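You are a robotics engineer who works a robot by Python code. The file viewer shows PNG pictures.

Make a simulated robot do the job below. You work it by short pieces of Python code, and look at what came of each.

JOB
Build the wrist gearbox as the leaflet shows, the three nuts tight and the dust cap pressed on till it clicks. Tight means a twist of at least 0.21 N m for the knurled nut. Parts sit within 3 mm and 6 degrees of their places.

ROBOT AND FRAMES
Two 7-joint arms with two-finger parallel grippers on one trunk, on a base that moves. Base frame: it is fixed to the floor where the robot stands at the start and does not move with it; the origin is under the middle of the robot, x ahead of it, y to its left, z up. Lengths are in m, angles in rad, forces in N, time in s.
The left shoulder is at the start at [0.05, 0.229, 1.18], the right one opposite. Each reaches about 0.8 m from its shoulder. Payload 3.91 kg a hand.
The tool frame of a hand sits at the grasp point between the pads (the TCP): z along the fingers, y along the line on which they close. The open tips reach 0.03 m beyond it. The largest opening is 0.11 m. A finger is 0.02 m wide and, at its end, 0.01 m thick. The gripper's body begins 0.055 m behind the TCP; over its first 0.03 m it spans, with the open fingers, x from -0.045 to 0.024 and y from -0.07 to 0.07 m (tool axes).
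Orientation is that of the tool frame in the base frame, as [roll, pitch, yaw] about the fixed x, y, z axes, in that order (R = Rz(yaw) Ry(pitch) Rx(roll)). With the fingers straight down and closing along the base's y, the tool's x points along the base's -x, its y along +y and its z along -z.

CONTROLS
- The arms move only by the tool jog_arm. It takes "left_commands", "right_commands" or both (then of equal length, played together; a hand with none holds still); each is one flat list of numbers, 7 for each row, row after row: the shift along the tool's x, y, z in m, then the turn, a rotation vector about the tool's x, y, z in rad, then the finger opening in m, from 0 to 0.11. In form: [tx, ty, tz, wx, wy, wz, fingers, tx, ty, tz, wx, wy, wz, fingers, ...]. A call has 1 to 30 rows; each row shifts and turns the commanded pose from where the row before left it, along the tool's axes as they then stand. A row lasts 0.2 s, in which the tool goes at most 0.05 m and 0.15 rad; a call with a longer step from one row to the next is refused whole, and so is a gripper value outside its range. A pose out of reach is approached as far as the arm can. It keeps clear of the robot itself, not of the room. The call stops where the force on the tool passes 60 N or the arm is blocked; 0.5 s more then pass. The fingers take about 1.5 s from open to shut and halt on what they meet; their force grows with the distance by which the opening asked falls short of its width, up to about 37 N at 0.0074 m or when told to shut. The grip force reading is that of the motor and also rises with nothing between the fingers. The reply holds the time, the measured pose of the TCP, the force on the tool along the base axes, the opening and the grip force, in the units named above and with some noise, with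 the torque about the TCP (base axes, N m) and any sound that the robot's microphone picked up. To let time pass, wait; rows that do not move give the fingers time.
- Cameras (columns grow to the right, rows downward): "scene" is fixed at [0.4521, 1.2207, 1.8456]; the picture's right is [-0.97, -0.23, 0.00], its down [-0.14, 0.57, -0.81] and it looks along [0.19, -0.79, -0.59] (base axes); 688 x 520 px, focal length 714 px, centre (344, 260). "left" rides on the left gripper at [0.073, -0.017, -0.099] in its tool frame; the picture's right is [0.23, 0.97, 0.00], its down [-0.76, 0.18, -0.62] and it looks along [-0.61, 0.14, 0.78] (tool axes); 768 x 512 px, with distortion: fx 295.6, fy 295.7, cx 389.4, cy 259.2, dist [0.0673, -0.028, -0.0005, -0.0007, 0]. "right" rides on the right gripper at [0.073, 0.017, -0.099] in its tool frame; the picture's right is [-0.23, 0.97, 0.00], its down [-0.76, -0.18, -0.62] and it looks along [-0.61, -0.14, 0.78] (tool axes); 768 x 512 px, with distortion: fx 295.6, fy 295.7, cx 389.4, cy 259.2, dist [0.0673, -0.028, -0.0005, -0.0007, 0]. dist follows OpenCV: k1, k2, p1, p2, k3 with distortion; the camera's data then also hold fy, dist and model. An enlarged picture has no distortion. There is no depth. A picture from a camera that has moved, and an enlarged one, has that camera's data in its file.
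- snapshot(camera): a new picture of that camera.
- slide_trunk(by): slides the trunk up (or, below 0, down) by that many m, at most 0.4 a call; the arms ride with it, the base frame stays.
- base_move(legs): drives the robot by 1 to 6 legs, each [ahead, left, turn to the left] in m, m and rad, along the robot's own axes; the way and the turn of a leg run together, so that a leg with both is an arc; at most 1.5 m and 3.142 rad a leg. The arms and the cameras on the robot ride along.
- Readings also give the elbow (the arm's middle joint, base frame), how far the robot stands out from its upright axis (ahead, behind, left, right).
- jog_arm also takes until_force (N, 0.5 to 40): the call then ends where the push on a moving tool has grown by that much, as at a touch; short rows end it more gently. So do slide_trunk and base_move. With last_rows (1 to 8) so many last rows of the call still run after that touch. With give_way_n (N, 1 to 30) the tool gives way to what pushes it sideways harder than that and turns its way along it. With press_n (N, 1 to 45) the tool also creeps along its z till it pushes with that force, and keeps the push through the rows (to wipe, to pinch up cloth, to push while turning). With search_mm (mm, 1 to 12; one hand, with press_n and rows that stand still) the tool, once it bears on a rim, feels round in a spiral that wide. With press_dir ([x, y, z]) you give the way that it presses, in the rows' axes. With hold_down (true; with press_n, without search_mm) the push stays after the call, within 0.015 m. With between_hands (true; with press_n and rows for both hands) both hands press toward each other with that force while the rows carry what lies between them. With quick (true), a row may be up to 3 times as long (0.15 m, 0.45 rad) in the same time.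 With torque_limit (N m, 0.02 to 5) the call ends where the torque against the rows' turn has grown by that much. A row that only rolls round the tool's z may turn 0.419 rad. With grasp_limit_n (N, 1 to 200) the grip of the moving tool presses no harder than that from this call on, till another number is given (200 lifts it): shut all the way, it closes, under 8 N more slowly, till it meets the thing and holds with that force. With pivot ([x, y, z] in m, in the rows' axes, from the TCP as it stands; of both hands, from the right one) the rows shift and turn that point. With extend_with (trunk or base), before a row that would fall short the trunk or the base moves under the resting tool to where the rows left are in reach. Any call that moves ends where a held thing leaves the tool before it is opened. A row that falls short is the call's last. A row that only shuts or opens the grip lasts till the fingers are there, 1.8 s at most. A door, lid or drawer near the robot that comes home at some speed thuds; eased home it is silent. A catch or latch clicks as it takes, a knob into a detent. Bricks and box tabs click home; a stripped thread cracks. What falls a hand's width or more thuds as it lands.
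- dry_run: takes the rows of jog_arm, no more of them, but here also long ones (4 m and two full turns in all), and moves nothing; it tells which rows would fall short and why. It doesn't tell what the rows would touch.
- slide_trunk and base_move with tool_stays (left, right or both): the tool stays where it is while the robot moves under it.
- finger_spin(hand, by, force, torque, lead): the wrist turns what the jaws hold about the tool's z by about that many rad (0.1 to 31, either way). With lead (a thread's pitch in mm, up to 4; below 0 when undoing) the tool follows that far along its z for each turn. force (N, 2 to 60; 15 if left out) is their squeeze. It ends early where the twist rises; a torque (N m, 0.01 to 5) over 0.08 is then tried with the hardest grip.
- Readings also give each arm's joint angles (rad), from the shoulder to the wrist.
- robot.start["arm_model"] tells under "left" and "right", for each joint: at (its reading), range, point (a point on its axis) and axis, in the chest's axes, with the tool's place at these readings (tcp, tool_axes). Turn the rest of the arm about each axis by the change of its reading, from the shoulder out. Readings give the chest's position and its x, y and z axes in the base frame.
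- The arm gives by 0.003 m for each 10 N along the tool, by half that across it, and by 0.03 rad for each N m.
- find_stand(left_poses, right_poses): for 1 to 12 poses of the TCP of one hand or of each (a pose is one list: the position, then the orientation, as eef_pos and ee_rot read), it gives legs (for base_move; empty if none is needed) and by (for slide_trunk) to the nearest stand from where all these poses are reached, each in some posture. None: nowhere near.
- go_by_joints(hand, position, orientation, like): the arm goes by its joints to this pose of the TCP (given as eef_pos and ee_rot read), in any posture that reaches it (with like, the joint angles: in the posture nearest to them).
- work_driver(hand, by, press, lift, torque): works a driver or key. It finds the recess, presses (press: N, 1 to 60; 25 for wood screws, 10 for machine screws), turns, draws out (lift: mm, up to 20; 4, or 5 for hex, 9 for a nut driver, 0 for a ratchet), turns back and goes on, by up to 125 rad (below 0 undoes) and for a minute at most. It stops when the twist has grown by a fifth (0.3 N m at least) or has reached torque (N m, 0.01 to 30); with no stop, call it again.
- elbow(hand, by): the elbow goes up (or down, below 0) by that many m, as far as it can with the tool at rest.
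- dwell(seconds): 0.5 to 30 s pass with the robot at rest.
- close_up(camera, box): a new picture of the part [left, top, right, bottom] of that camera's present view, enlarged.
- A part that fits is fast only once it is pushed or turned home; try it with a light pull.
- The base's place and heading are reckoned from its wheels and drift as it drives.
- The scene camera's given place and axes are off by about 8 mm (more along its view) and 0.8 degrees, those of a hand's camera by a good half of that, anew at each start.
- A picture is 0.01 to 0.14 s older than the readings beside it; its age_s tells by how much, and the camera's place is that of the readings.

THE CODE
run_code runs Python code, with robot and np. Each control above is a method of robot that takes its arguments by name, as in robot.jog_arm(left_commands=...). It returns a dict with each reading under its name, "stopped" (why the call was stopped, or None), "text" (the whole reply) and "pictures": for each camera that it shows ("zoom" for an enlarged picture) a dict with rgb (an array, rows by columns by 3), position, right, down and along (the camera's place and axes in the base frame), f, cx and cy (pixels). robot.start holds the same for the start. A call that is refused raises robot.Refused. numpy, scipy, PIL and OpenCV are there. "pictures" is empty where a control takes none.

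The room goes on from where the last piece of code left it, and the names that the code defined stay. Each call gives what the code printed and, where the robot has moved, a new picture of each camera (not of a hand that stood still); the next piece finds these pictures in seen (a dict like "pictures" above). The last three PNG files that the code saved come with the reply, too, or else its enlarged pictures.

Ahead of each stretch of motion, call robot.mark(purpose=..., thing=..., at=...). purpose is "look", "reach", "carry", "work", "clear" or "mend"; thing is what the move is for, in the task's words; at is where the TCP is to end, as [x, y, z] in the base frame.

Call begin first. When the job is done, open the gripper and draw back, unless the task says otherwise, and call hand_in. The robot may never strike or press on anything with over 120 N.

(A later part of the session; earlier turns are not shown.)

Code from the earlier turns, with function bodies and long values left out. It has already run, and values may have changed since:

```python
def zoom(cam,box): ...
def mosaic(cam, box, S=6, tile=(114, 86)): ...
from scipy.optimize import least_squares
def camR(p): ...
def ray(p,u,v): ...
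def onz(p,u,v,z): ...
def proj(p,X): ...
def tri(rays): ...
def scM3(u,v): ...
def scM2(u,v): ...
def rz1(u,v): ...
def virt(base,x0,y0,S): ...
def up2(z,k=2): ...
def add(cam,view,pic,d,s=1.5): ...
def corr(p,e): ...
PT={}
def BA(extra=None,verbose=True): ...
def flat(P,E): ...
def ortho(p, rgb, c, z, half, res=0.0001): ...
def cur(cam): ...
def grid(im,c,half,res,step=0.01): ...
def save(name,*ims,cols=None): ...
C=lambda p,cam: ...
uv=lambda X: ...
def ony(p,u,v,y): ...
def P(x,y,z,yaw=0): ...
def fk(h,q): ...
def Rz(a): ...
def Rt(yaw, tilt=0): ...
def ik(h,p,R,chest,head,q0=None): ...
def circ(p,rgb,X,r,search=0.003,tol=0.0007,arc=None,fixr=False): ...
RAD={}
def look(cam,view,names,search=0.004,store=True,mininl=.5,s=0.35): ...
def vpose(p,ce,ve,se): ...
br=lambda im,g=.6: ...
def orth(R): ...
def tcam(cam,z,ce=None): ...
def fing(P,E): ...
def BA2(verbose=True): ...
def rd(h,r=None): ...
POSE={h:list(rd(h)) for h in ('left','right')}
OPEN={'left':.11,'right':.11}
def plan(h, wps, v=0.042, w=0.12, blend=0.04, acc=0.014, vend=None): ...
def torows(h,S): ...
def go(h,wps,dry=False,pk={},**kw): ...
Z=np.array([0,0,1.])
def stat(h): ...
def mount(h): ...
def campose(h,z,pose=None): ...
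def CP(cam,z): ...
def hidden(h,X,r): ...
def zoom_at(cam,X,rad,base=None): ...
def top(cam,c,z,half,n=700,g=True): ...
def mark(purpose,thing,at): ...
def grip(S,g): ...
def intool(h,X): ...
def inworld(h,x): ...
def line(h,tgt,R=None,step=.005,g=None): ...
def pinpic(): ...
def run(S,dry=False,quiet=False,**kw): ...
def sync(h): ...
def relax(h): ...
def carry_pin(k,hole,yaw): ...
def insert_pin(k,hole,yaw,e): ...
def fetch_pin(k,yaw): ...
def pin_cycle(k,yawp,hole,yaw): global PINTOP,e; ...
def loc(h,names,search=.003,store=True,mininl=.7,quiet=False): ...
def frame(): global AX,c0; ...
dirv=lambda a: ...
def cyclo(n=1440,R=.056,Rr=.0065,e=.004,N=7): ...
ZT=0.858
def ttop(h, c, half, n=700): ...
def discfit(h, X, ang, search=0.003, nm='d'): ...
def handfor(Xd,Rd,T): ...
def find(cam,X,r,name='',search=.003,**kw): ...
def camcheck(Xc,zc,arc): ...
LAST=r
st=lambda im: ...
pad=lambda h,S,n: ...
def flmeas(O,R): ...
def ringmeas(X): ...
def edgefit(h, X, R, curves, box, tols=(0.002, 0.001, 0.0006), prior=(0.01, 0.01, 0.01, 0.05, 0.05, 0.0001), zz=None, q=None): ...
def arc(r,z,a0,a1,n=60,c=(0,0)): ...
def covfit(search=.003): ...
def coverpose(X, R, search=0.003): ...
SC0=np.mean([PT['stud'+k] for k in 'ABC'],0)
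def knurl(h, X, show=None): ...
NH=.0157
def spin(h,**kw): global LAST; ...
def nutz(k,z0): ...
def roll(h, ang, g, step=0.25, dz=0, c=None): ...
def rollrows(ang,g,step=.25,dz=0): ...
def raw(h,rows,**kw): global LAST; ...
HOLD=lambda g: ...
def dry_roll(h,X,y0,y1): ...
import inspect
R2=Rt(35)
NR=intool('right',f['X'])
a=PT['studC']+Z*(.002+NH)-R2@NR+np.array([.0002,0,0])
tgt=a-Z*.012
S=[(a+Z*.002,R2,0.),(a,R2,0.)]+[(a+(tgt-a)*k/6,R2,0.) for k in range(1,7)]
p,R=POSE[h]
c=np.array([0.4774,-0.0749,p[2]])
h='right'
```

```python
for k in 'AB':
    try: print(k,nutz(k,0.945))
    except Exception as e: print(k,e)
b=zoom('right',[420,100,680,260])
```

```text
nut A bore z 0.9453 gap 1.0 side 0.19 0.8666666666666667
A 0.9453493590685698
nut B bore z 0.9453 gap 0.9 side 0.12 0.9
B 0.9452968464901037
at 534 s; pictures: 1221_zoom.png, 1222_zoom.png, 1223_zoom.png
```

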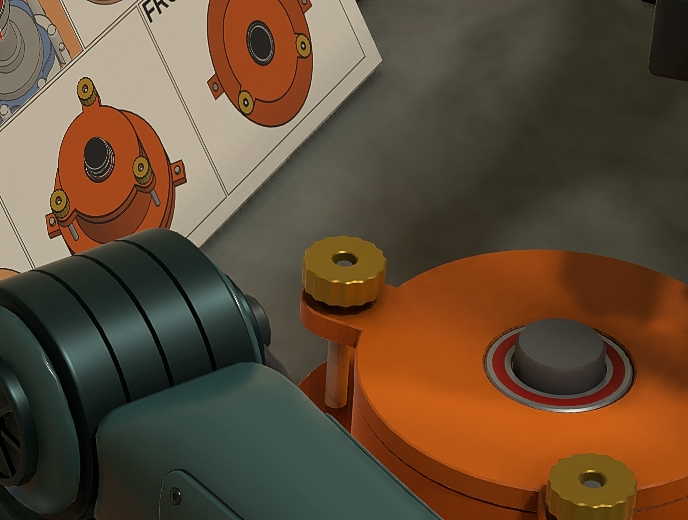

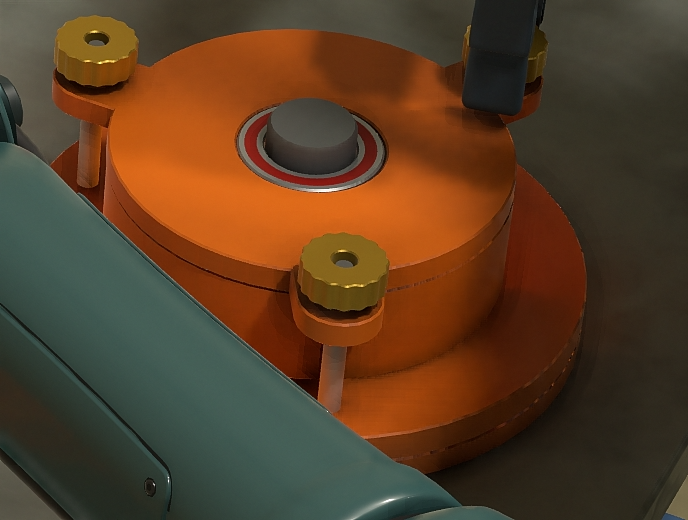

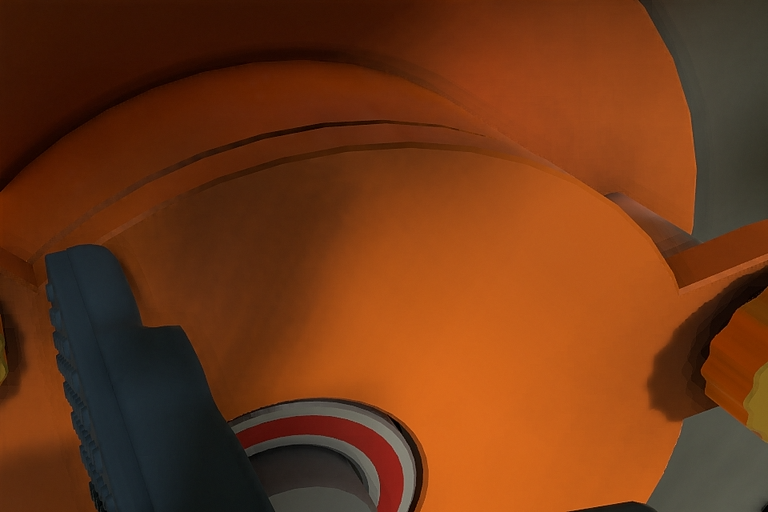

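```python
h='right'
p=POSE[h][0]
RA=Rt(20)
a=np.r_[PT['studA'][:2],0.982]
S=plan(h,[(np.r_[p[:2],1.0],None,None),(np.r_[a[:2],1.0],RA,None),(a,RA,None)],blend=.02,vend=.008)
print(len(S),[np.round(s[0],3) for s in S])
run({h:S},dry=True)
mark('reach','knurled nut',np.r_[a[:2],0.9655])
r=run({h:S})
f=find('right',np.r_[PT['studA'][:2],.9453],.00435,'bore',tol=.0003)
print(f['X'],intool(h,f['X']),f['r'],f['inl'])
print(nutz('C',0.945))
```

```text
9 [array([ 0.478, -0.074,  0.974]), array([ 0.481, -0.074,  0.993]), array([ 0.509, -0.067,  1.   ]), array([ 0.544, -0.058,  1.   ]), array([ 0.576, -0.051,  1.   ]), array([ 0.6  , -0.045,  1.   ]), array([ 0.617, -0.041,  0.996]), array([ 0.62 , -0.04 ,  0.986]), array([ 0.62 , -0.04 ,  0.982])]
9 every row is in reach
right t 535.7 n 9 pos [ 0.6201 -0.039   0.9821] d [-0.2  0.7  0.1] [-2.2  1.3  5.5] F [0.1, -0.3, -0.1] T [0.01, 0.0, -0.02] w 0.0449 0.0 q [1.4, 0.265, -1.419, 1.782, 1.431, -1.71, 0.86]
[ 0.6218 -0.0396  0.9453] [-0.0015 -0.0006  0.0367] 0.0043718955674954445 0.9444444444444444
nut C bore z 0.9454 gap 1.0 side 0.17 0.8888888888888888
0.9453843334479443
at 536 s; pictures: scene, right, 1227_zoom.png, 1229_zoom.png
```

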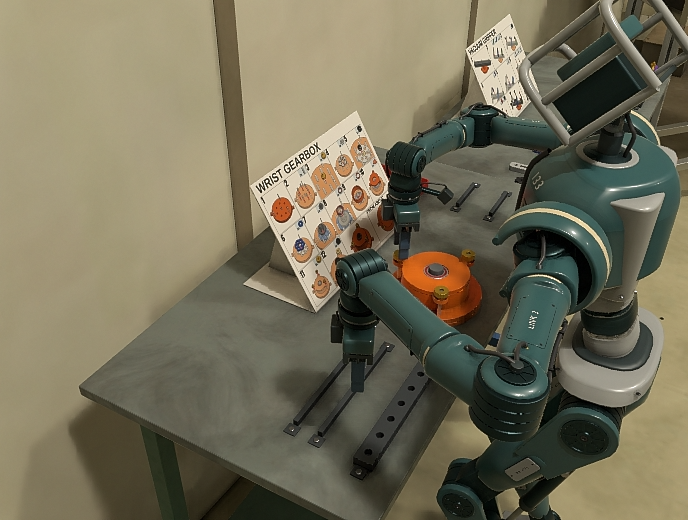

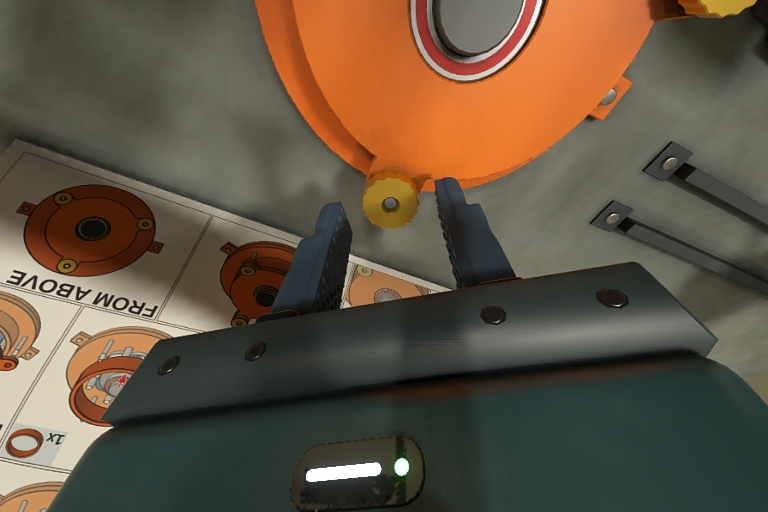

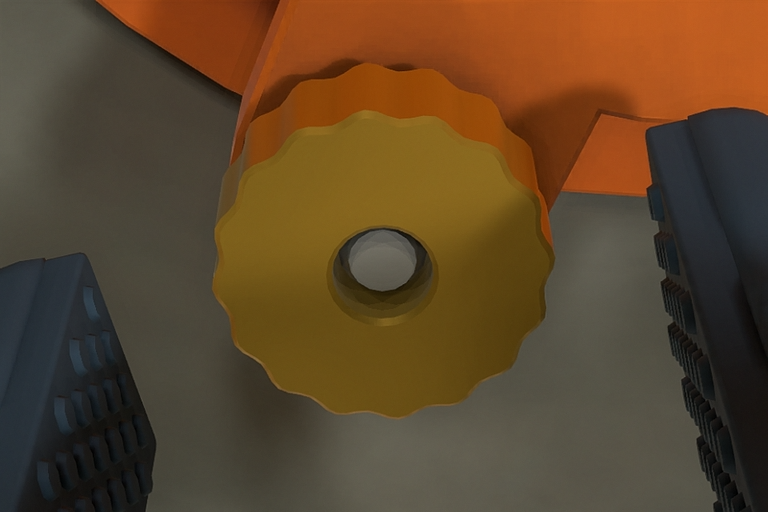

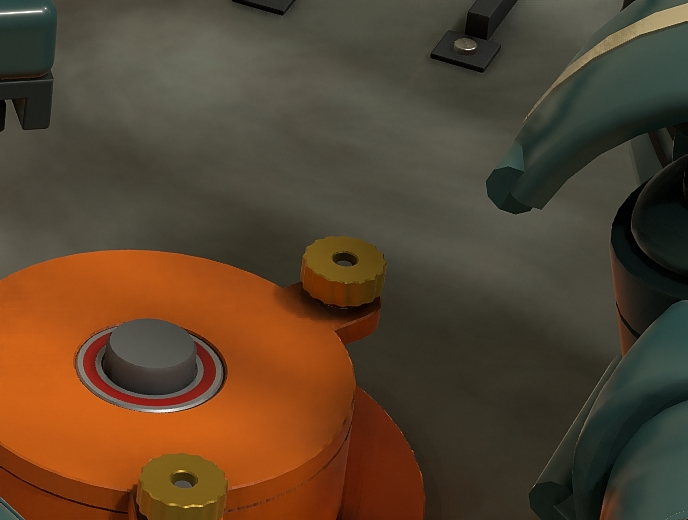

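```python
h='right'
c=np.array([0.6212,-0.0396,0.9655])
mark('reach','knurled nut',c)
r=run({h:plan(h,[(c,RA,.04)],acc=.006)})
mark('work','knurled nut',c)
r=spin(h,by=6,force=15,torque=0.33,lead=1.25)
zoom_at('right',PT['studA'],.04)
zoom('scene',[385,240,500,326])
```

```text
right t 536.7 n 3 pos [ 0.619  -0.0385  0.9644] d [-2.2  1.1 -1.1] [-2.2  1.3  3.5] F [-0.9, -0.1, -0.5] T [0.03, -0.03, 0.0] w 0.0402 0.1 q [1.374, 0.267, -1.44, 1.777, 1.4, -1.686, 0.855]
right t 564.3 pos [ 0.6189 -0.0386  0.9639] yaw 36.2 F [0.1, -0.8, 0.4] T [-0.03, -0.05, 0.06] w 0.0452 q [1.227, 0.241, -1.283, 1.78, 1.274, -1.826, 0.541]
None ['fingers rolled: 6.004', 'strokes: 4']
at 564 s; pictures: scene, right, 1234_zoom.png, 1235_zoom.png
```

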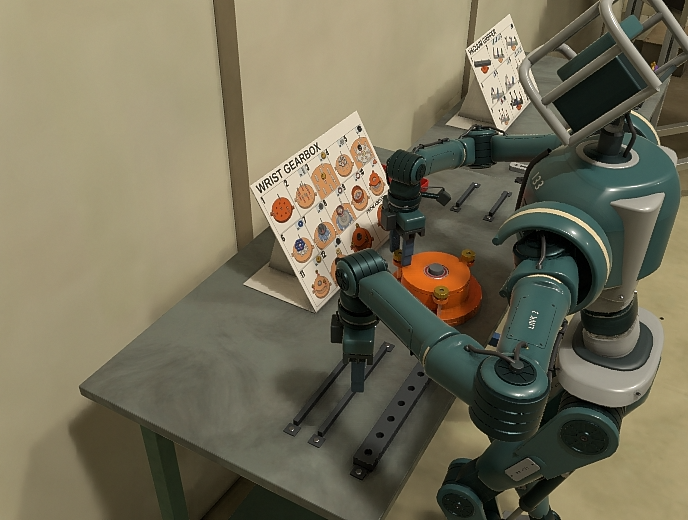

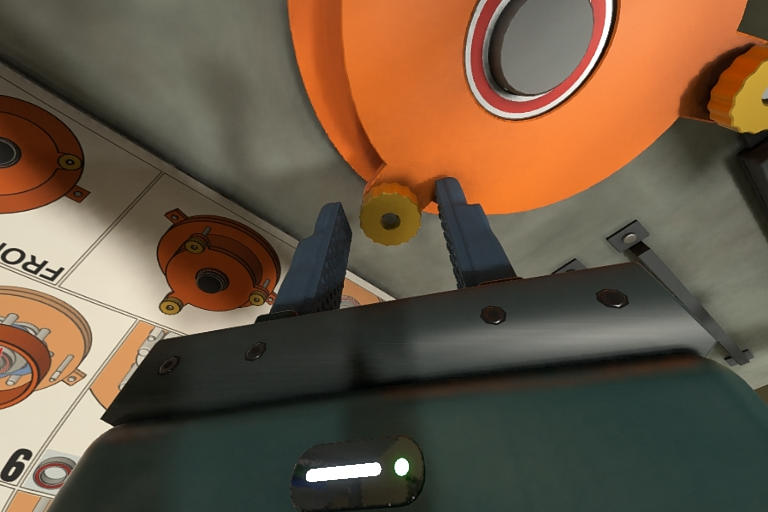

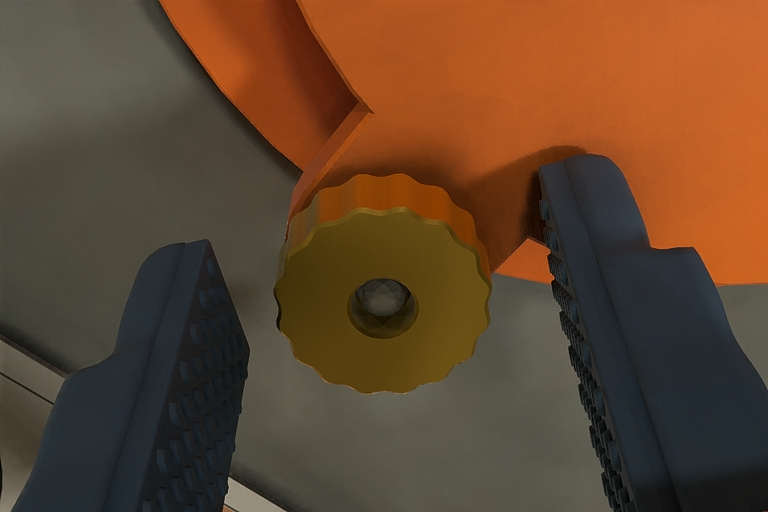

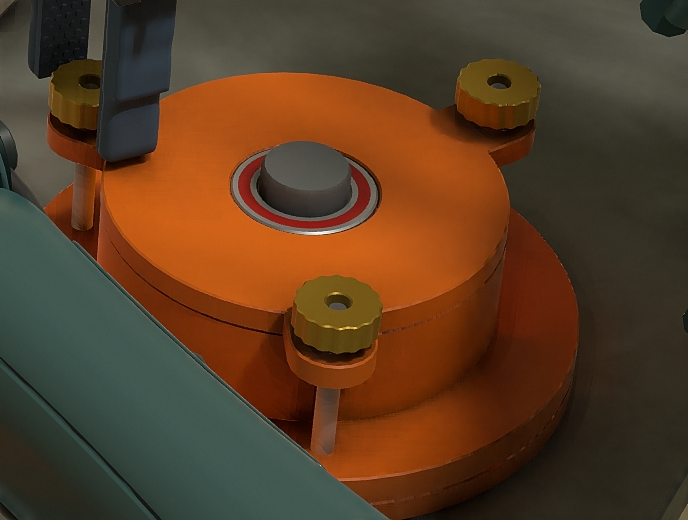

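```python
import glob,os
from PIL import Image
print(LAST['text'])
fs=sorted(glob.glob('**/12*_zoom.png',recursive=True))+sorted(glob.glob('/**/1218_zoom.png'))
print(fs[-10:], os.getcwd())
z=zoom_at('scene',np.r_[PT['studA'][:2],.945],.02)
f=find('right',np.r_[PT['studA'][:2],.9453],.00435,'bore',tol=.0003)
print(f['X'],intool(h,f['X']),f['r'],f['inl'])
```

```text
clock: 564.3
left_eef_pos: [0.6207, 0.3795, 1.0092]
left_ee_rot: [-3.139, 0.001, -2.974]
left_contact_force: [0.3, -0.8, 0.1]
left_mean force: [0.3, -0.1, 0.06]
left_wrist_torque: [0.0, 0.01, -0.01]
left_gripper_width: 0.0447
left_finger_force: 0.0
left_joint angles: [1.312, 1.782, -1.274, 2.285, -1.499, 1.566, -2.182]
left_elbow: [0.3939, 0.5789, 1.1968]
right_eef_pos: [0.6189, -0.0386, 0.9639]
right_ee_rot: [-3.14, 0.003, -2.51]
right_contact_force: [0.1, -0.8, 0.4]
right_mean force: [-0.02, 0.0, 0.17]
right_wrist_torque: [-0.03, -0.05, 0.06]
right_gripper_width: 0.0452
right_finger_force: 0.0
right_joint angles: [1.227, 0.241, -1.283, 1.78, 1.274, -1.826, 0.541]
right_elbow: [0.491, -0.2994, 1.0871]
trunk travel left (down, up): [-0.402, 0.101]
robot x, y, heading: [0.2375, 0.0702, -0.281]
stands out: [0.452, 0.295, 0.599, 0.341]
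chest position: [0.2402, 0.0653, 1.1823]
chest axes: [[0.961, -0.2766, 0.0], [0.2766, 0.961, 0.0], [0.0, 0.0, 1.0]]
fingers rolled: 6.004
strokes: 4
['pics/122_zoom.png', 'pics/1234_zoom.png', 'pics/1235_zoom.png', 'pics/123_zoom.png', 'pics/124_zoom.png', 'pics/125_zoom.png', 'pics/126_zoom.png', 'pics/127_zoom.png', 'pics/128_zoom.png', 'pics/129_zoom.png'] /workdir/runs/start0
[ 0.6193 -0.0389  0.9453] [-0.0001 -0.0004  0.0186] 0.0043467293062922855 1.0
at 564 s; pictures: 1238_zoom.png, 1239_zoom.png
```

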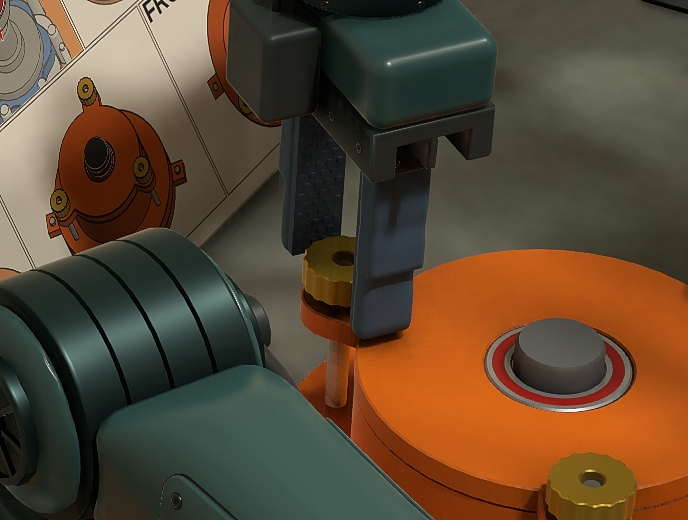

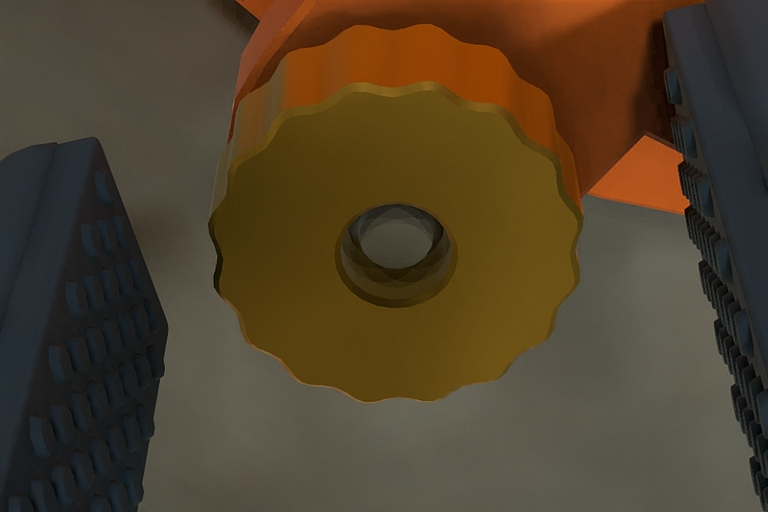

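```python
import cv2
A=np.array(Image.open('pics/1218_zoom.png').convert('RGB')); B=np.array(Image.open('pics/1235_zoom.png').convert('RGB'))
def crop(I): return cv2.resize(I[45:175,35:145],None,fx=5,fy=5,interpolation=cv2.INTER_CUBIC)
save('cmpA_1.png',crop(A),crop(B),cols=2)
def prof(I,x0,x1,y0,y1):
    J=I[y0:y1,x0:x1].astype(float); return (J[...,0]-J[...,2]).mean(1),J[...,1].mean(1)
for nm,box in dict(top=(70,95,50,70),bot=(65,92,118,142),ear=(60,90,148,172)).items():
    print(nm); 
    for I in (A,B): print(np.round(prof(I,*box)[0 if nm=='top' else 1]).astype(int))
```

```text
top
[ 18  18  18  18  17  17  17  20  31  56  85 103 109 110 111 111 111 111 111 111]
[ 3  3  3  3  3  3  3  3  7 18 33 43 47 48 49 49 49 49 49 49]
bot
[70 70 70 70 70 71 59 54 52 51 28 13  9  8 10 13 14 17 25 37 50 63 63 64]
[50 50 50 49 49 49 39 36 33 31 18  9  7  4  5  6  5  6  8 10 13 17 21 28]
ear
[52 52 52 51 51 50 51 50 51 53 55 56 59 60 63 68 66 67 67 67 67 68 68 68]
[39 38 38 38 38 38 38 38 39 43 46 49 54 58 63 69 68 70 72 72 72 72 72 73]
at 564 s; pictures: cmpA_1.png
```

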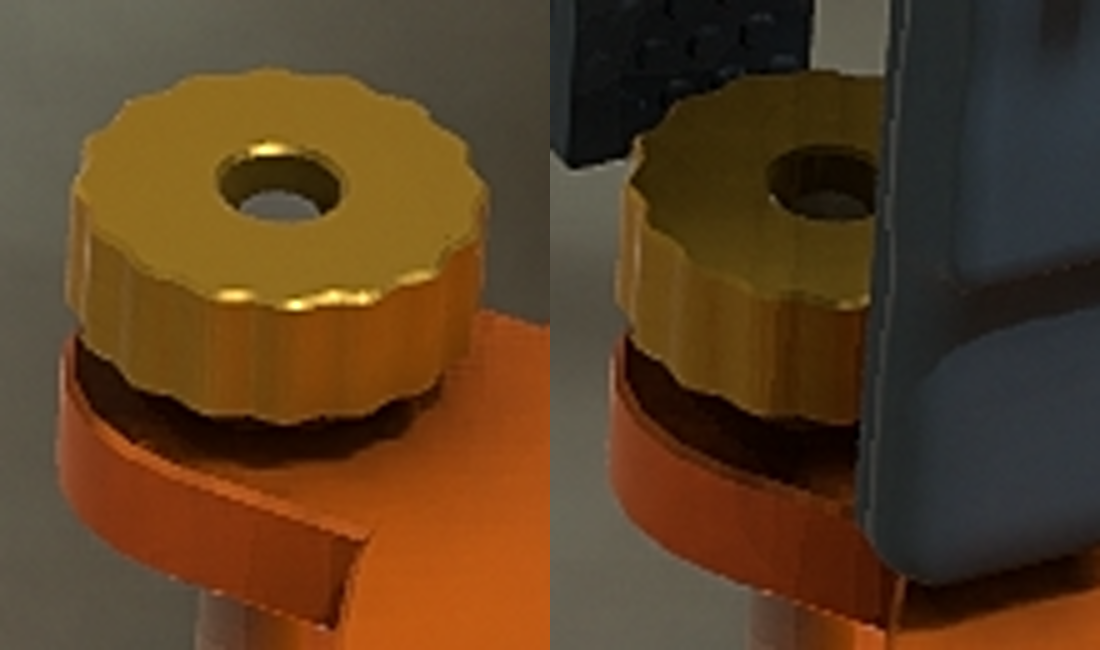

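```python
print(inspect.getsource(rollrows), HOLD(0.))
h='right'
mark('work','knurled nut',POSE[h][0])
rows=list(HOLD(0.))+[0,0,0,0,0,.045,0.]*28
r=raw(h,rows,torque_limit=0.30)
print(r['text'])
```

```text
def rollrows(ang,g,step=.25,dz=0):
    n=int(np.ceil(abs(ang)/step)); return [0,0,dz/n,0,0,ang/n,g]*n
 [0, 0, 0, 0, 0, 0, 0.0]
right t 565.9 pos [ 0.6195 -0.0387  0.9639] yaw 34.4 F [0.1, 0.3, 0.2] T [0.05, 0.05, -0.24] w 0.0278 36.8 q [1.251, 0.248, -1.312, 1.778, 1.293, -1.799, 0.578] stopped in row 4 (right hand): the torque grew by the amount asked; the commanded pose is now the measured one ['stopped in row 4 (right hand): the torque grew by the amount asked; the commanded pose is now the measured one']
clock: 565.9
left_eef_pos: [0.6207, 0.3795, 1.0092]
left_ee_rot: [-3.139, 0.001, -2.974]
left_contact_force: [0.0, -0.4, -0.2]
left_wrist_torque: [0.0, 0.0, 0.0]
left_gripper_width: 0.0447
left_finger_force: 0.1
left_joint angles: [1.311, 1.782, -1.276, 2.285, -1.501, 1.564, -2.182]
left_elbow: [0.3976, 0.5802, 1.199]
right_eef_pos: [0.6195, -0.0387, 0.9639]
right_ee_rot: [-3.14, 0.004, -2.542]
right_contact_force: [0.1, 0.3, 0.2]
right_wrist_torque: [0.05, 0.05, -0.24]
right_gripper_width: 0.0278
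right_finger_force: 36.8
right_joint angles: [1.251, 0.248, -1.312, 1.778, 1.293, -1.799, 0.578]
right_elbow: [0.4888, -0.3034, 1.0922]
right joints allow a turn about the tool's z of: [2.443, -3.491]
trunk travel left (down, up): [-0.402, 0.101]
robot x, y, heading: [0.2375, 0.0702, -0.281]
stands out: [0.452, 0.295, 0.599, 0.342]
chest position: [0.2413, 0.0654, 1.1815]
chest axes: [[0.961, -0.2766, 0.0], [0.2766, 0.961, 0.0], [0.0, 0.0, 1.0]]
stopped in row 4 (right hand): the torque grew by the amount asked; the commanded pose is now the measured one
at 566 s; pictures: scene, right
```

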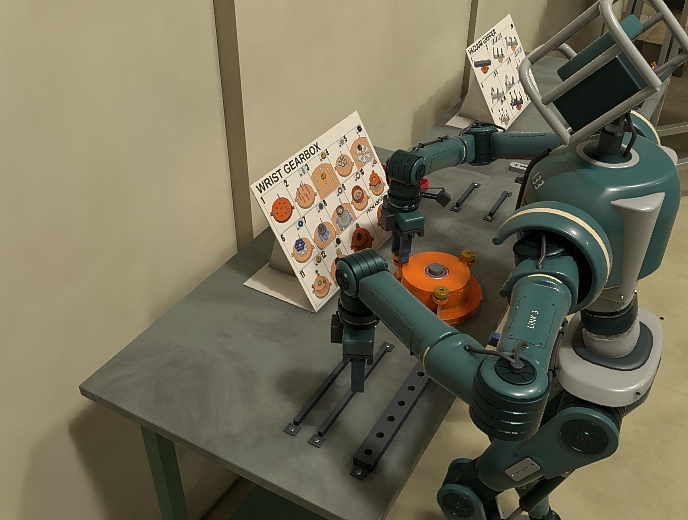

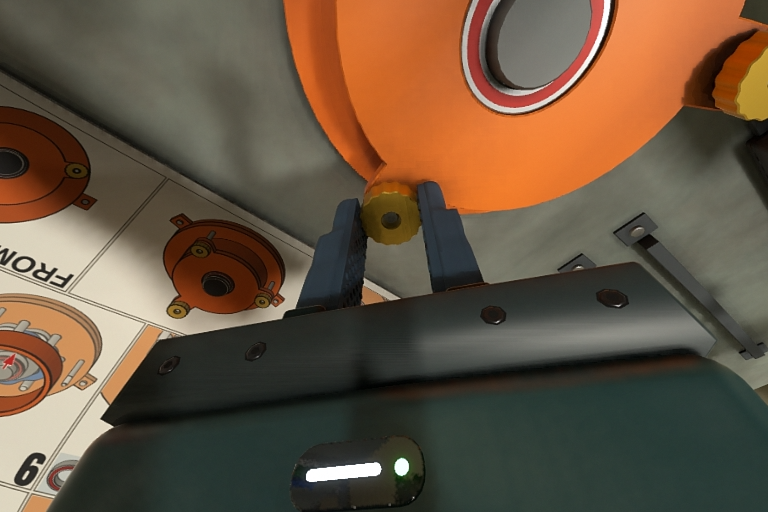

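```python
h='right'
mark('work','knurled nut',POSE[h][0])
for i in range(8):
    r=raw(h,[0,0,0,0,0,.012,0.])
    if r['right_wrist_torque'][2]>=.30: break
```

```text
right t 566.3 pos [ 0.6195 -0.0387  0.9639] yaw 34.4 F [0.4, -1.2, 0.0] T [0.08, 0.0, 0.24] w 0.0275 37.5 q [1.269, 0.25, -1.33, 1.778, 1.309, -1.784, 0.583] None []
right t 566.9 pos [ 0.6195 -0.0387  0.9639] yaw 34.2 F [0.3, -0.4, 0.4] T [0.03, -0.02, 0.33] w 0.0279 38.0 q [1.299, 0.257, -1.354, 1.78, 1.335, -1.761, 0.597] None []
at 567 s; pictures: scene
```

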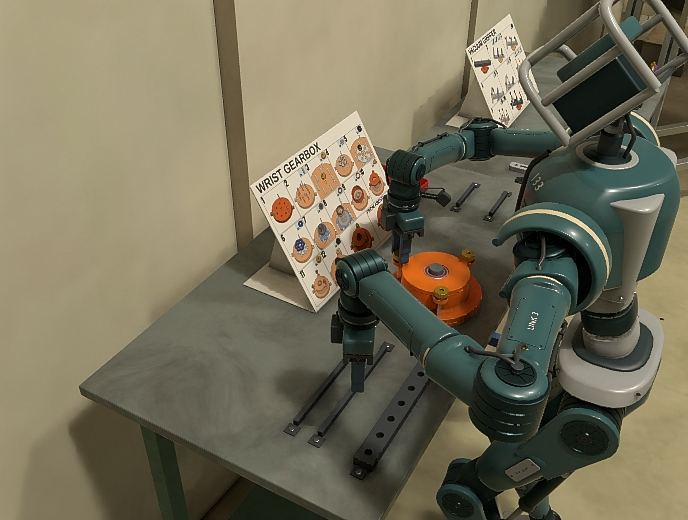

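```python
h='right'
p,R=POSE[h]
RC=Rt(15)
a=np.r_[PT['cap'][:2],0.935]
print(PT['cap'],RAD.get('cap'))
S=[(p,R,.04),(p+Z*.001,R,.045)]
P0=[p.copy(),R.copy()]; o=OPEN[h]
POSE[h]=[p+Z*.001,R]; OPEN[h]=.045
S+=plan(h,[(np.r_[p[:2],1.005],None,.05),(np.r_[a[0]+.02,a[1]+.03,1.0],RC,.066),(a,RC,.066)],blend=.05,vend=.01)
POSE[h]=P0; OPEN[h]=o
print(len(S),[np.round(s[0],3) for s in S])
run({h:S},dry=True)
```

```text
[ 0.3565 -0.4056  0.872 ] 0.0205
18 [array([ 0.62 , -0.039,  0.964]), array([ 0.62 , -0.039,  0.965]), array([ 0.619, -0.039,  0.973]), array([ 0.615, -0.044,  0.993]), array([ 0.597, -0.07 ,  1.004]), array([ 0.573, -0.103,  1.004]), array([ 0.55 , -0.136,  1.004]), array([ 0.526, -0.168,  1.003]), array([ 0.503, -0.201,  1.003]), array([ 0.479, -0.233,  1.002]), array([ 0.456, -0.266,  1.002]), array([ 0.432, -0.298,  1.001]), array([ 0.409, -0.331,  1.001]), array([ 0.386, -0.363,  0.994]), array([ 0.37 , -0.386,  0.974]), array([ 0.362, -0.397,  0.953]), array([ 0.358, -0.403,  0.94 ]), array([ 0.357, -0.406,  0.935])]
18 every row is in reach
at 567 s; pictures: scene
```

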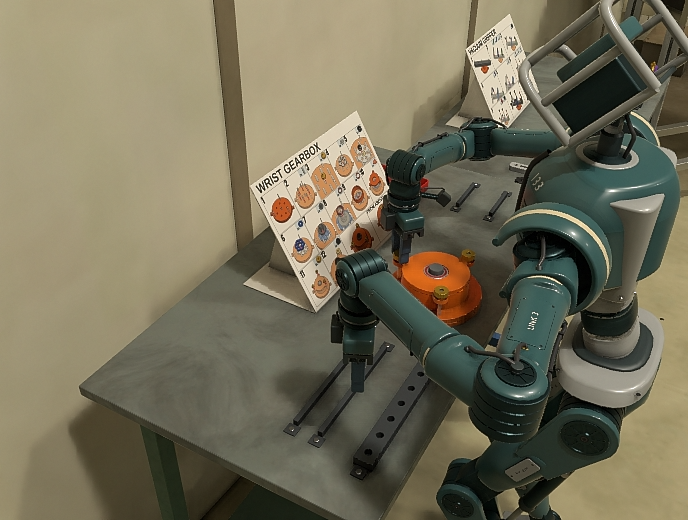

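```python
mark('reach','dust cap',a)
r=run({h:S})
zoom_at('right',PT['cap'],.04)
zoom('scene',[385,240,500,326])
```

```text
right t 571.2 n 18 pos [ 0.3517 -0.4025  0.9354] d [-4.8  3.1  0.4] [  1.2  -2.8 -12.2] F [0.4, 0.4, -0.4] T [0.03, 0.01, 0.01] w 0.0653 0.1 q [1.133, 1.927, -1.454, 2.351, 1.47, -1.253, -0.08]
at 571 s; pictures: scene, right, 1249_zoom.png, 1250_zoom.png
```

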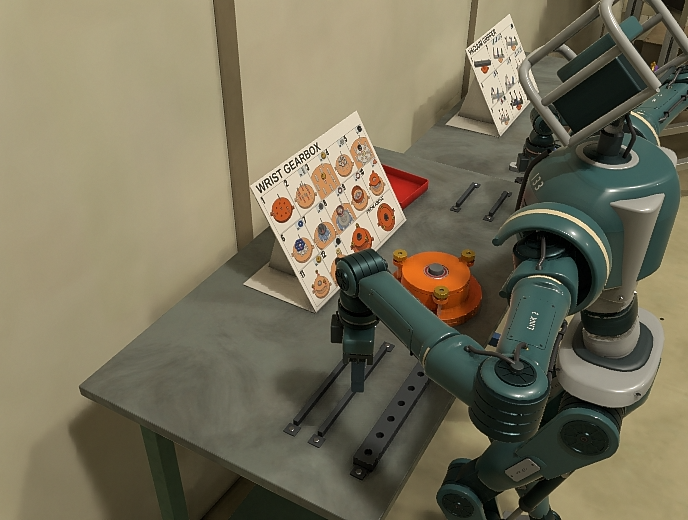

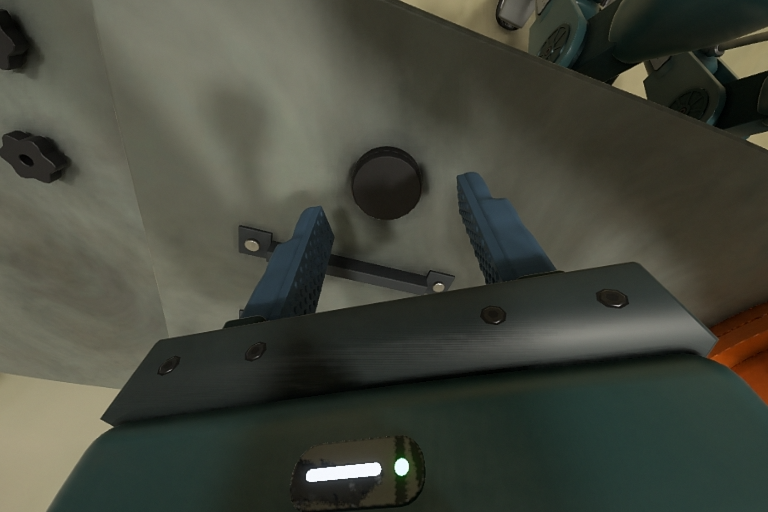

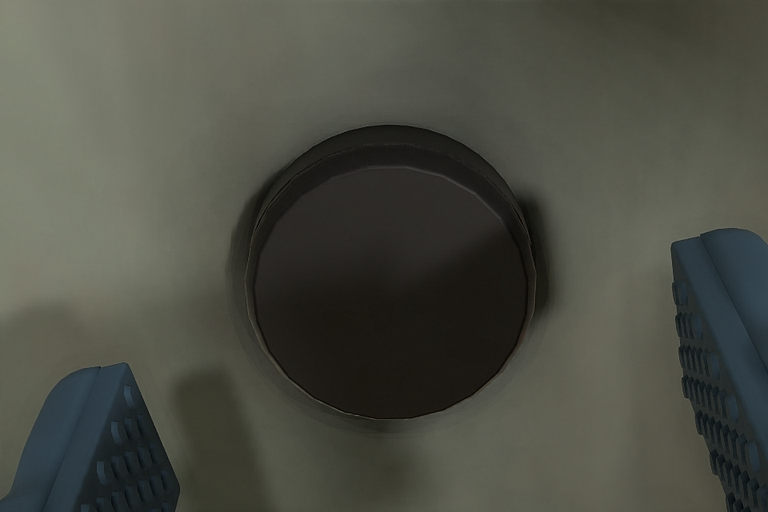

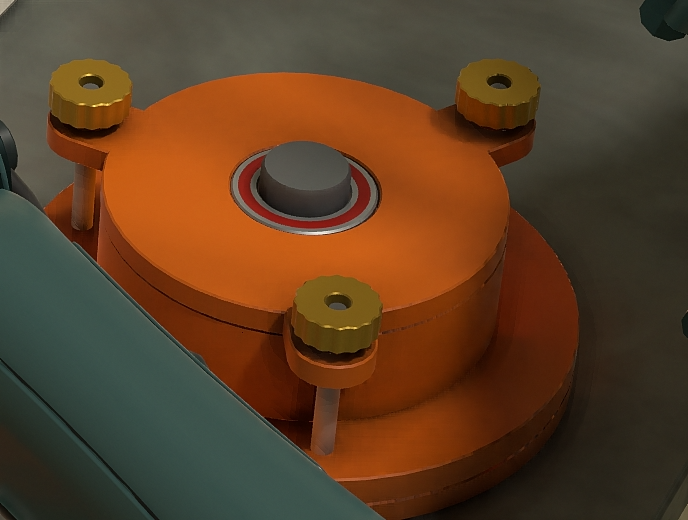

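```python
h='right'
z=zoom_at('right',PT['cap'],.028)
im=np.clip(z['rgb'].astype(float)*2.6,0,255).astype(np.uint8)
save('cap_b1.png',im)
```

```text
at 571 s; pictures: cap_b1.png
```

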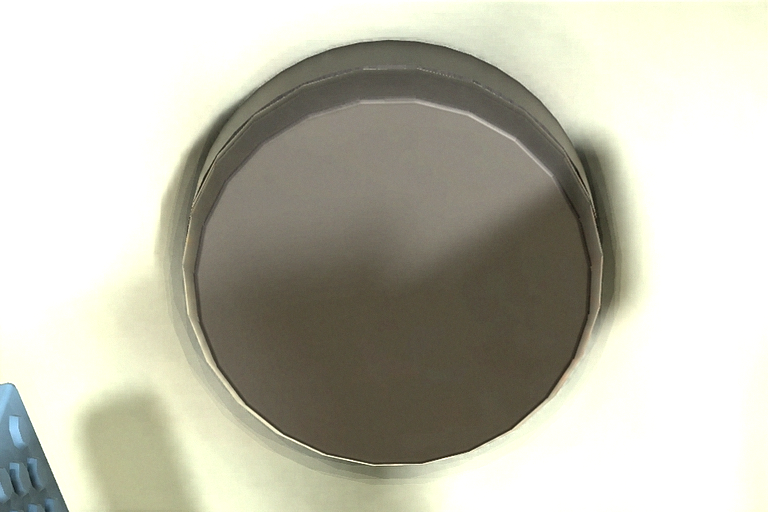

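```python
q=CP(h,z)
def onz(u,v,zz):
    o,d=ray(q,u,v); return o+d*(zz-o[2])/d[2]
topP=[(198,280),(590,280),(390,102),(395,462),(227,181),(546,170),(283,126),(515,139),(218,357),(575,351)]
outP=[(183,270),(603,265),(390,67),(395,466),(190,319),(594,324),(246,408),(528,418),(300,86),(500,96)]
botP=[(390,41),(320,53),(460,53),(262,88),(520,86)]
def res(x):
    cx,cy,rt,zt,ro,zo,rb=x
    e=[np.hypot(*(onz(*u,zt)[:2]-[cx,cy]))-rt for u in topP]+[np.hypot(*(onz(*u,zo)[:2]-[cx,cy]))-ro for u in outP]+[np.hypot(*(onz(*u,ZT)[:2]-[cx,cy]))-rb for u in botP]+[(rb-ro)*2]
    return np.array(e)*1e3
s=least_squares(res,[.3565,-.4056,.0195,.872,.021,.867,.021],x_scale=1e-3,loss='soft_l1',f_scale=.2)
print(s.x,np.round(s.fun,2)); print(POSE[h][0], intool(h,np.r_[s.x[:2],s.x[3]]))
```

```text
[ 0.3594 -0.4047  0.0206  0.8689  0.0225  0.8659  0.0225] [-0.1   0.15 -0.31 -0.01  0.12 -0.12  0.3   0.01 -0.23  0.15 -0.17 -0.15  0.13  0.4  -0.06 -0.14  0.09 -0.01  0.18 -0.    0.09  0.13 -0.02 -0.13 -0.16 -0.03]
[ 0.3517 -0.4025  0.9354] [-0.0067 -0.0041  0.0665]
at 571 s; pictures: none, as the robot has not moved
```

```python
h='right'
PT['cap']=np.r_[s.x[:2],s.x[3]]; CAP=dict(rt=s.x[2],ro=s.x[4],H=s.x[3]-ZT,Hs=s.x[5]-ZT)
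g=np.r_[PT['cap'][:2],0.8928]
S=plan(h,[(g+Z*.015,RC,.06),(g,RC,.056)],acc=.008,vend=.005,blend=.01)
S=grip(S+[S[-1]],0.)
print(len(S))
mark('reach','dust cap',g)
r=run({h:S})
z=zoom_at('right',PT['cap'],.03)
save('cap_b2.png',np.clip(z['rgb'].astype(float)*2.2,0,255).astype(np.uint8))
```

```text
8
right t 573.7 n 8 pos [ 0.36   -0.4049  0.8939] d [ 0.6 -0.2  1.1] [-2.8  4.4 -1.2] F [-0.8, -0.9, -0.2] T [0.02, -0.03, -0.03] w 0.0423 37.4 q [1.061, 1.833, -1.532, 2.29, 1.356, -1.15, -0.031]
at 574 s; pictures: scene, right, cap_b2.png
```

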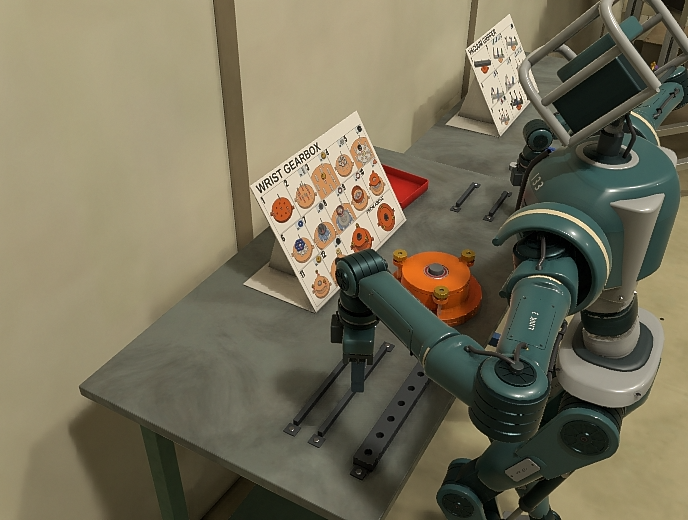

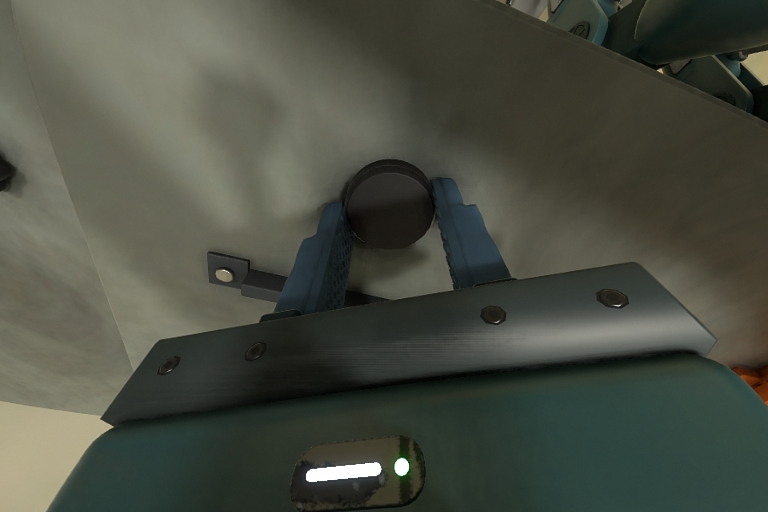

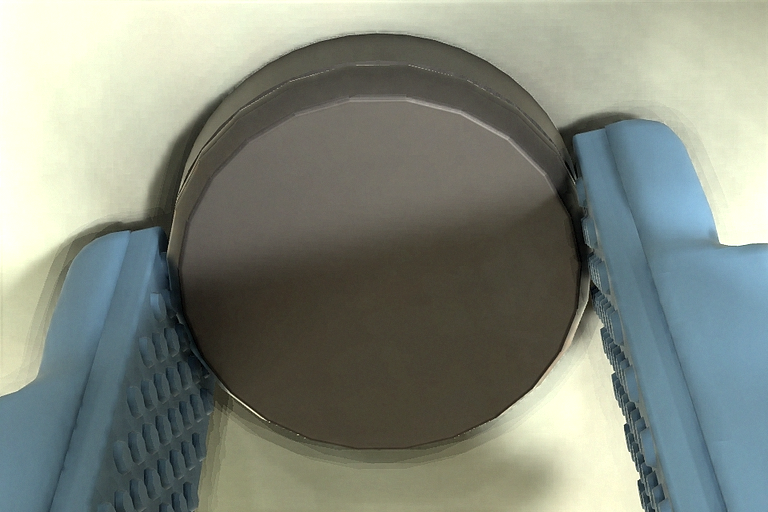

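```python
h='right'
q=CP(h,z)
topP=[(181,280),(580,265),(380,100),(385,449),(205,185),(540,170),(290,115),(490,128),(228,394),(535,385)]
outP=[(380,65),(168,262),(270,94),(490,85),(589,280),(205,150)]
botP=[(378,34),(280,60),(480,58)]
s2=least_squares(res,s.x,x_scale=1e-3,loss='soft_l1',f_scale=.2)
print(s2.x,np.round(s2.fun,2)); print(POSE[h][0], intool(h,np.r_[s2.x[:2],s2.x[3]]), intool(h,np.r_[s2.x[:2],ZT]))
print(SC0, PT.get('brg'), RAD.get('brg'))
f=find('scene',np.r_[SC0[:2],.940],.015,'shaft',search=.004,tol=.0006); print(f['X'],f['r'],f['inl'])
save('shaft_v1.png',cv2.resize(f['vis'],(500,500)))
```

```text
[ 0.3588 -0.4052  0.0206  0.8702  0.0223  0.8662  0.0223] [-0.11  0.06 -0.19 -0.2   0.21 -0.07  0.17 -0.07  0.43 -0.01  0.01  0.05 -0.13  0.65 -0.   -0.15  0.05 -0.15  0.05 -0.01]
[ 0.3596 -0.4048  0.8931] [ 0.0007 -0.0002  0.0229] [ 0.0007 -0.0002  0.0351]
[ 0.5385 -0.0162  0.9426] [ 0.5385 -0.0162  0.93  ] 0.0233
[ 0.5387 -0.0156  0.94  ] 0.01471354478260635 0.8666666666666667
at 574 s; pictures: shaft_v1.png
```

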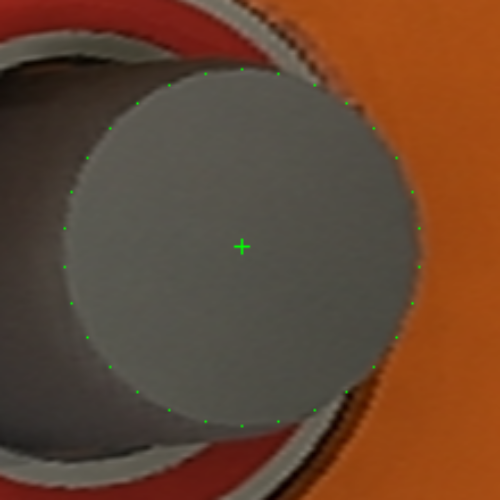

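```python
h='right'
CB=np.array([.0007,-.0002,.0355]); SH=np.array([0.5386,-0.0160,0.940])
RP=Rt(25)
a=SH+Z*.008-RP@CB
p=POSE[h][0]
S=plan(h,[(np.r_[p[0]+.01,p[1]+.02,1.003],None,0.),(np.r_[a[:2],1.003],RP,0.),(a,RP,0.)],blend=.06,vend=.007)
print(a,len(S),[np.round(s_[0],3) for s_ in S])
d=robot.dry_run(right_commands=torows(h,S))['text']; print(d)
if 'every row' in d:
    mark('carry','dust cap',a)
    r=run({h:S})
    z=zoom_at('right',SH,.04)
    save('cap_b3.png',np.clip(z['rgb'].astype(float)*1.6,0,255).astype(np.uint8),zoom_at('scene',SH+Z*.005,.03)['rgb'][:512],cols=2)
```

```text
[ 0.5391 -0.0155  0.9835] 17 [array([ 0.36 , -0.403,  0.901]), array([ 0.362, -0.399,  0.922]), array([ 0.366, -0.393,  0.956]), array([ 0.375, -0.373,  0.989]), array([ 0.39 , -0.339,  1.003]), array([ 0.407, -0.303,  1.003]), array([ 0.424, -0.266,  1.003]), array([ 0.441, -0.23 ,  1.003]), array([ 0.458, -0.193,  1.003]), array([ 0.474, -0.157,  1.003]), array([ 0.491, -0.12 ,  1.003]), array([ 0.507, -0.086,  1.003]), array([ 0.52 , -0.058,  1.003]), array([ 0.53 , -0.036,  1.001]), array([ 0.537, -0.021,  0.996]), array([ 0.539, -0.016,  0.988]), array([ 0.539, -0.016,  0.983])]
right hand would fall short: row 7 (row 7: joint 4 at its end (1 is at the shoulder); short by 0.02 m and 0.017 rad; another posture of the arm reaches the last pose; with extend_with the robot looks for a place from which the rows are in reach)
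at 574 s; pictures: scene
```

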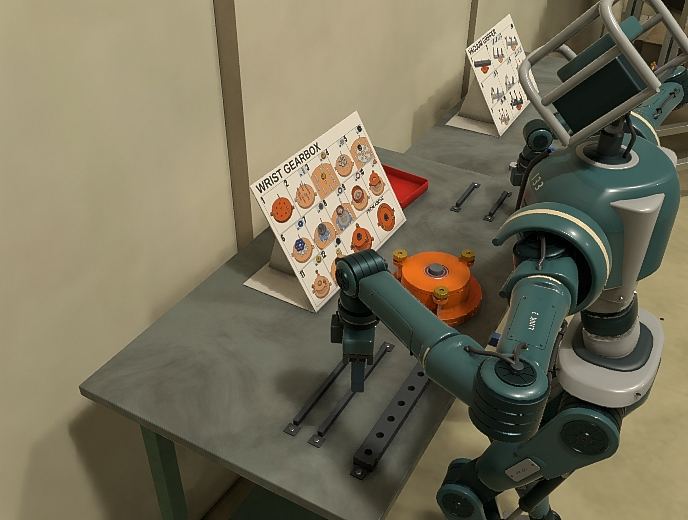

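```python
S=plan(h,[(np.r_[p[0]+.005,p[1],0.965],None,0.),(np.array([0.48,-0.29,1.003]),Rt(20),0.),(np.r_[a[:2],1.003],RP,0.),(a,RP,0.)],blend=.06,vend=.007)
print(a,len(S),[np.round(s_[0],3) for s_ in S])
d=robot.dry_run(right_commands=torows(h,S))['text']; print(d)
if 'every row' in d:
    mark('carry','dust cap',a)
    r=run({h:S})
    z=zoom_at('right',SH,.04)
    save('cap_b3.png',np.clip(z['rgb'].astype(float)*1.6,0,255).astype(np.uint8))
    zs=zoom_at('scene',SH+Z*.005,.03); save('cap_b4.png',zs['rgb'])
```

```text
[ 0.5391 -0.0155  0.9835] 17 [array([ 0.36 , -0.405,  0.901]), array([ 0.362, -0.404,  0.922]), array([ 0.374, -0.395,  0.954]), array([ 0.398, -0.372,  0.975]), array([ 0.425, -0.344,  0.985]), array([ 0.452, -0.316,  0.994]), array([ 0.474, -0.283,  1.   ]), array([ 0.489, -0.246,  1.003]), array([ 0.498, -0.207,  1.003]), array([ 0.506, -0.167,  1.003]), array([ 0.515, -0.128,  1.003]), array([ 0.523, -0.091,  1.003]), array([ 0.529, -0.061,  1.003]), array([ 0.534, -0.038,  1.001]), array([ 0.538, -0.022,  0.996]), array([ 0.539, -0.016,  0.988]), array([ 0.539, -0.016,  0.983])]
every row is in reach
right t 577.4 n 17 pos [ 0.5391 -0.0148  0.9852] d [-0.   0.7  1.7] [ 0.1  1.2 -6.7] F [-0.9, -0.3, -0.3] T [-0.01, 0.02, 0.0] w 0.0423 36.6 q [1.426, 0.267, -1.47, 2.059, 1.475, -1.691, 1.07]
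at 577 s; pictures: scene, right, cap_b3.png, cap_b4.png
```

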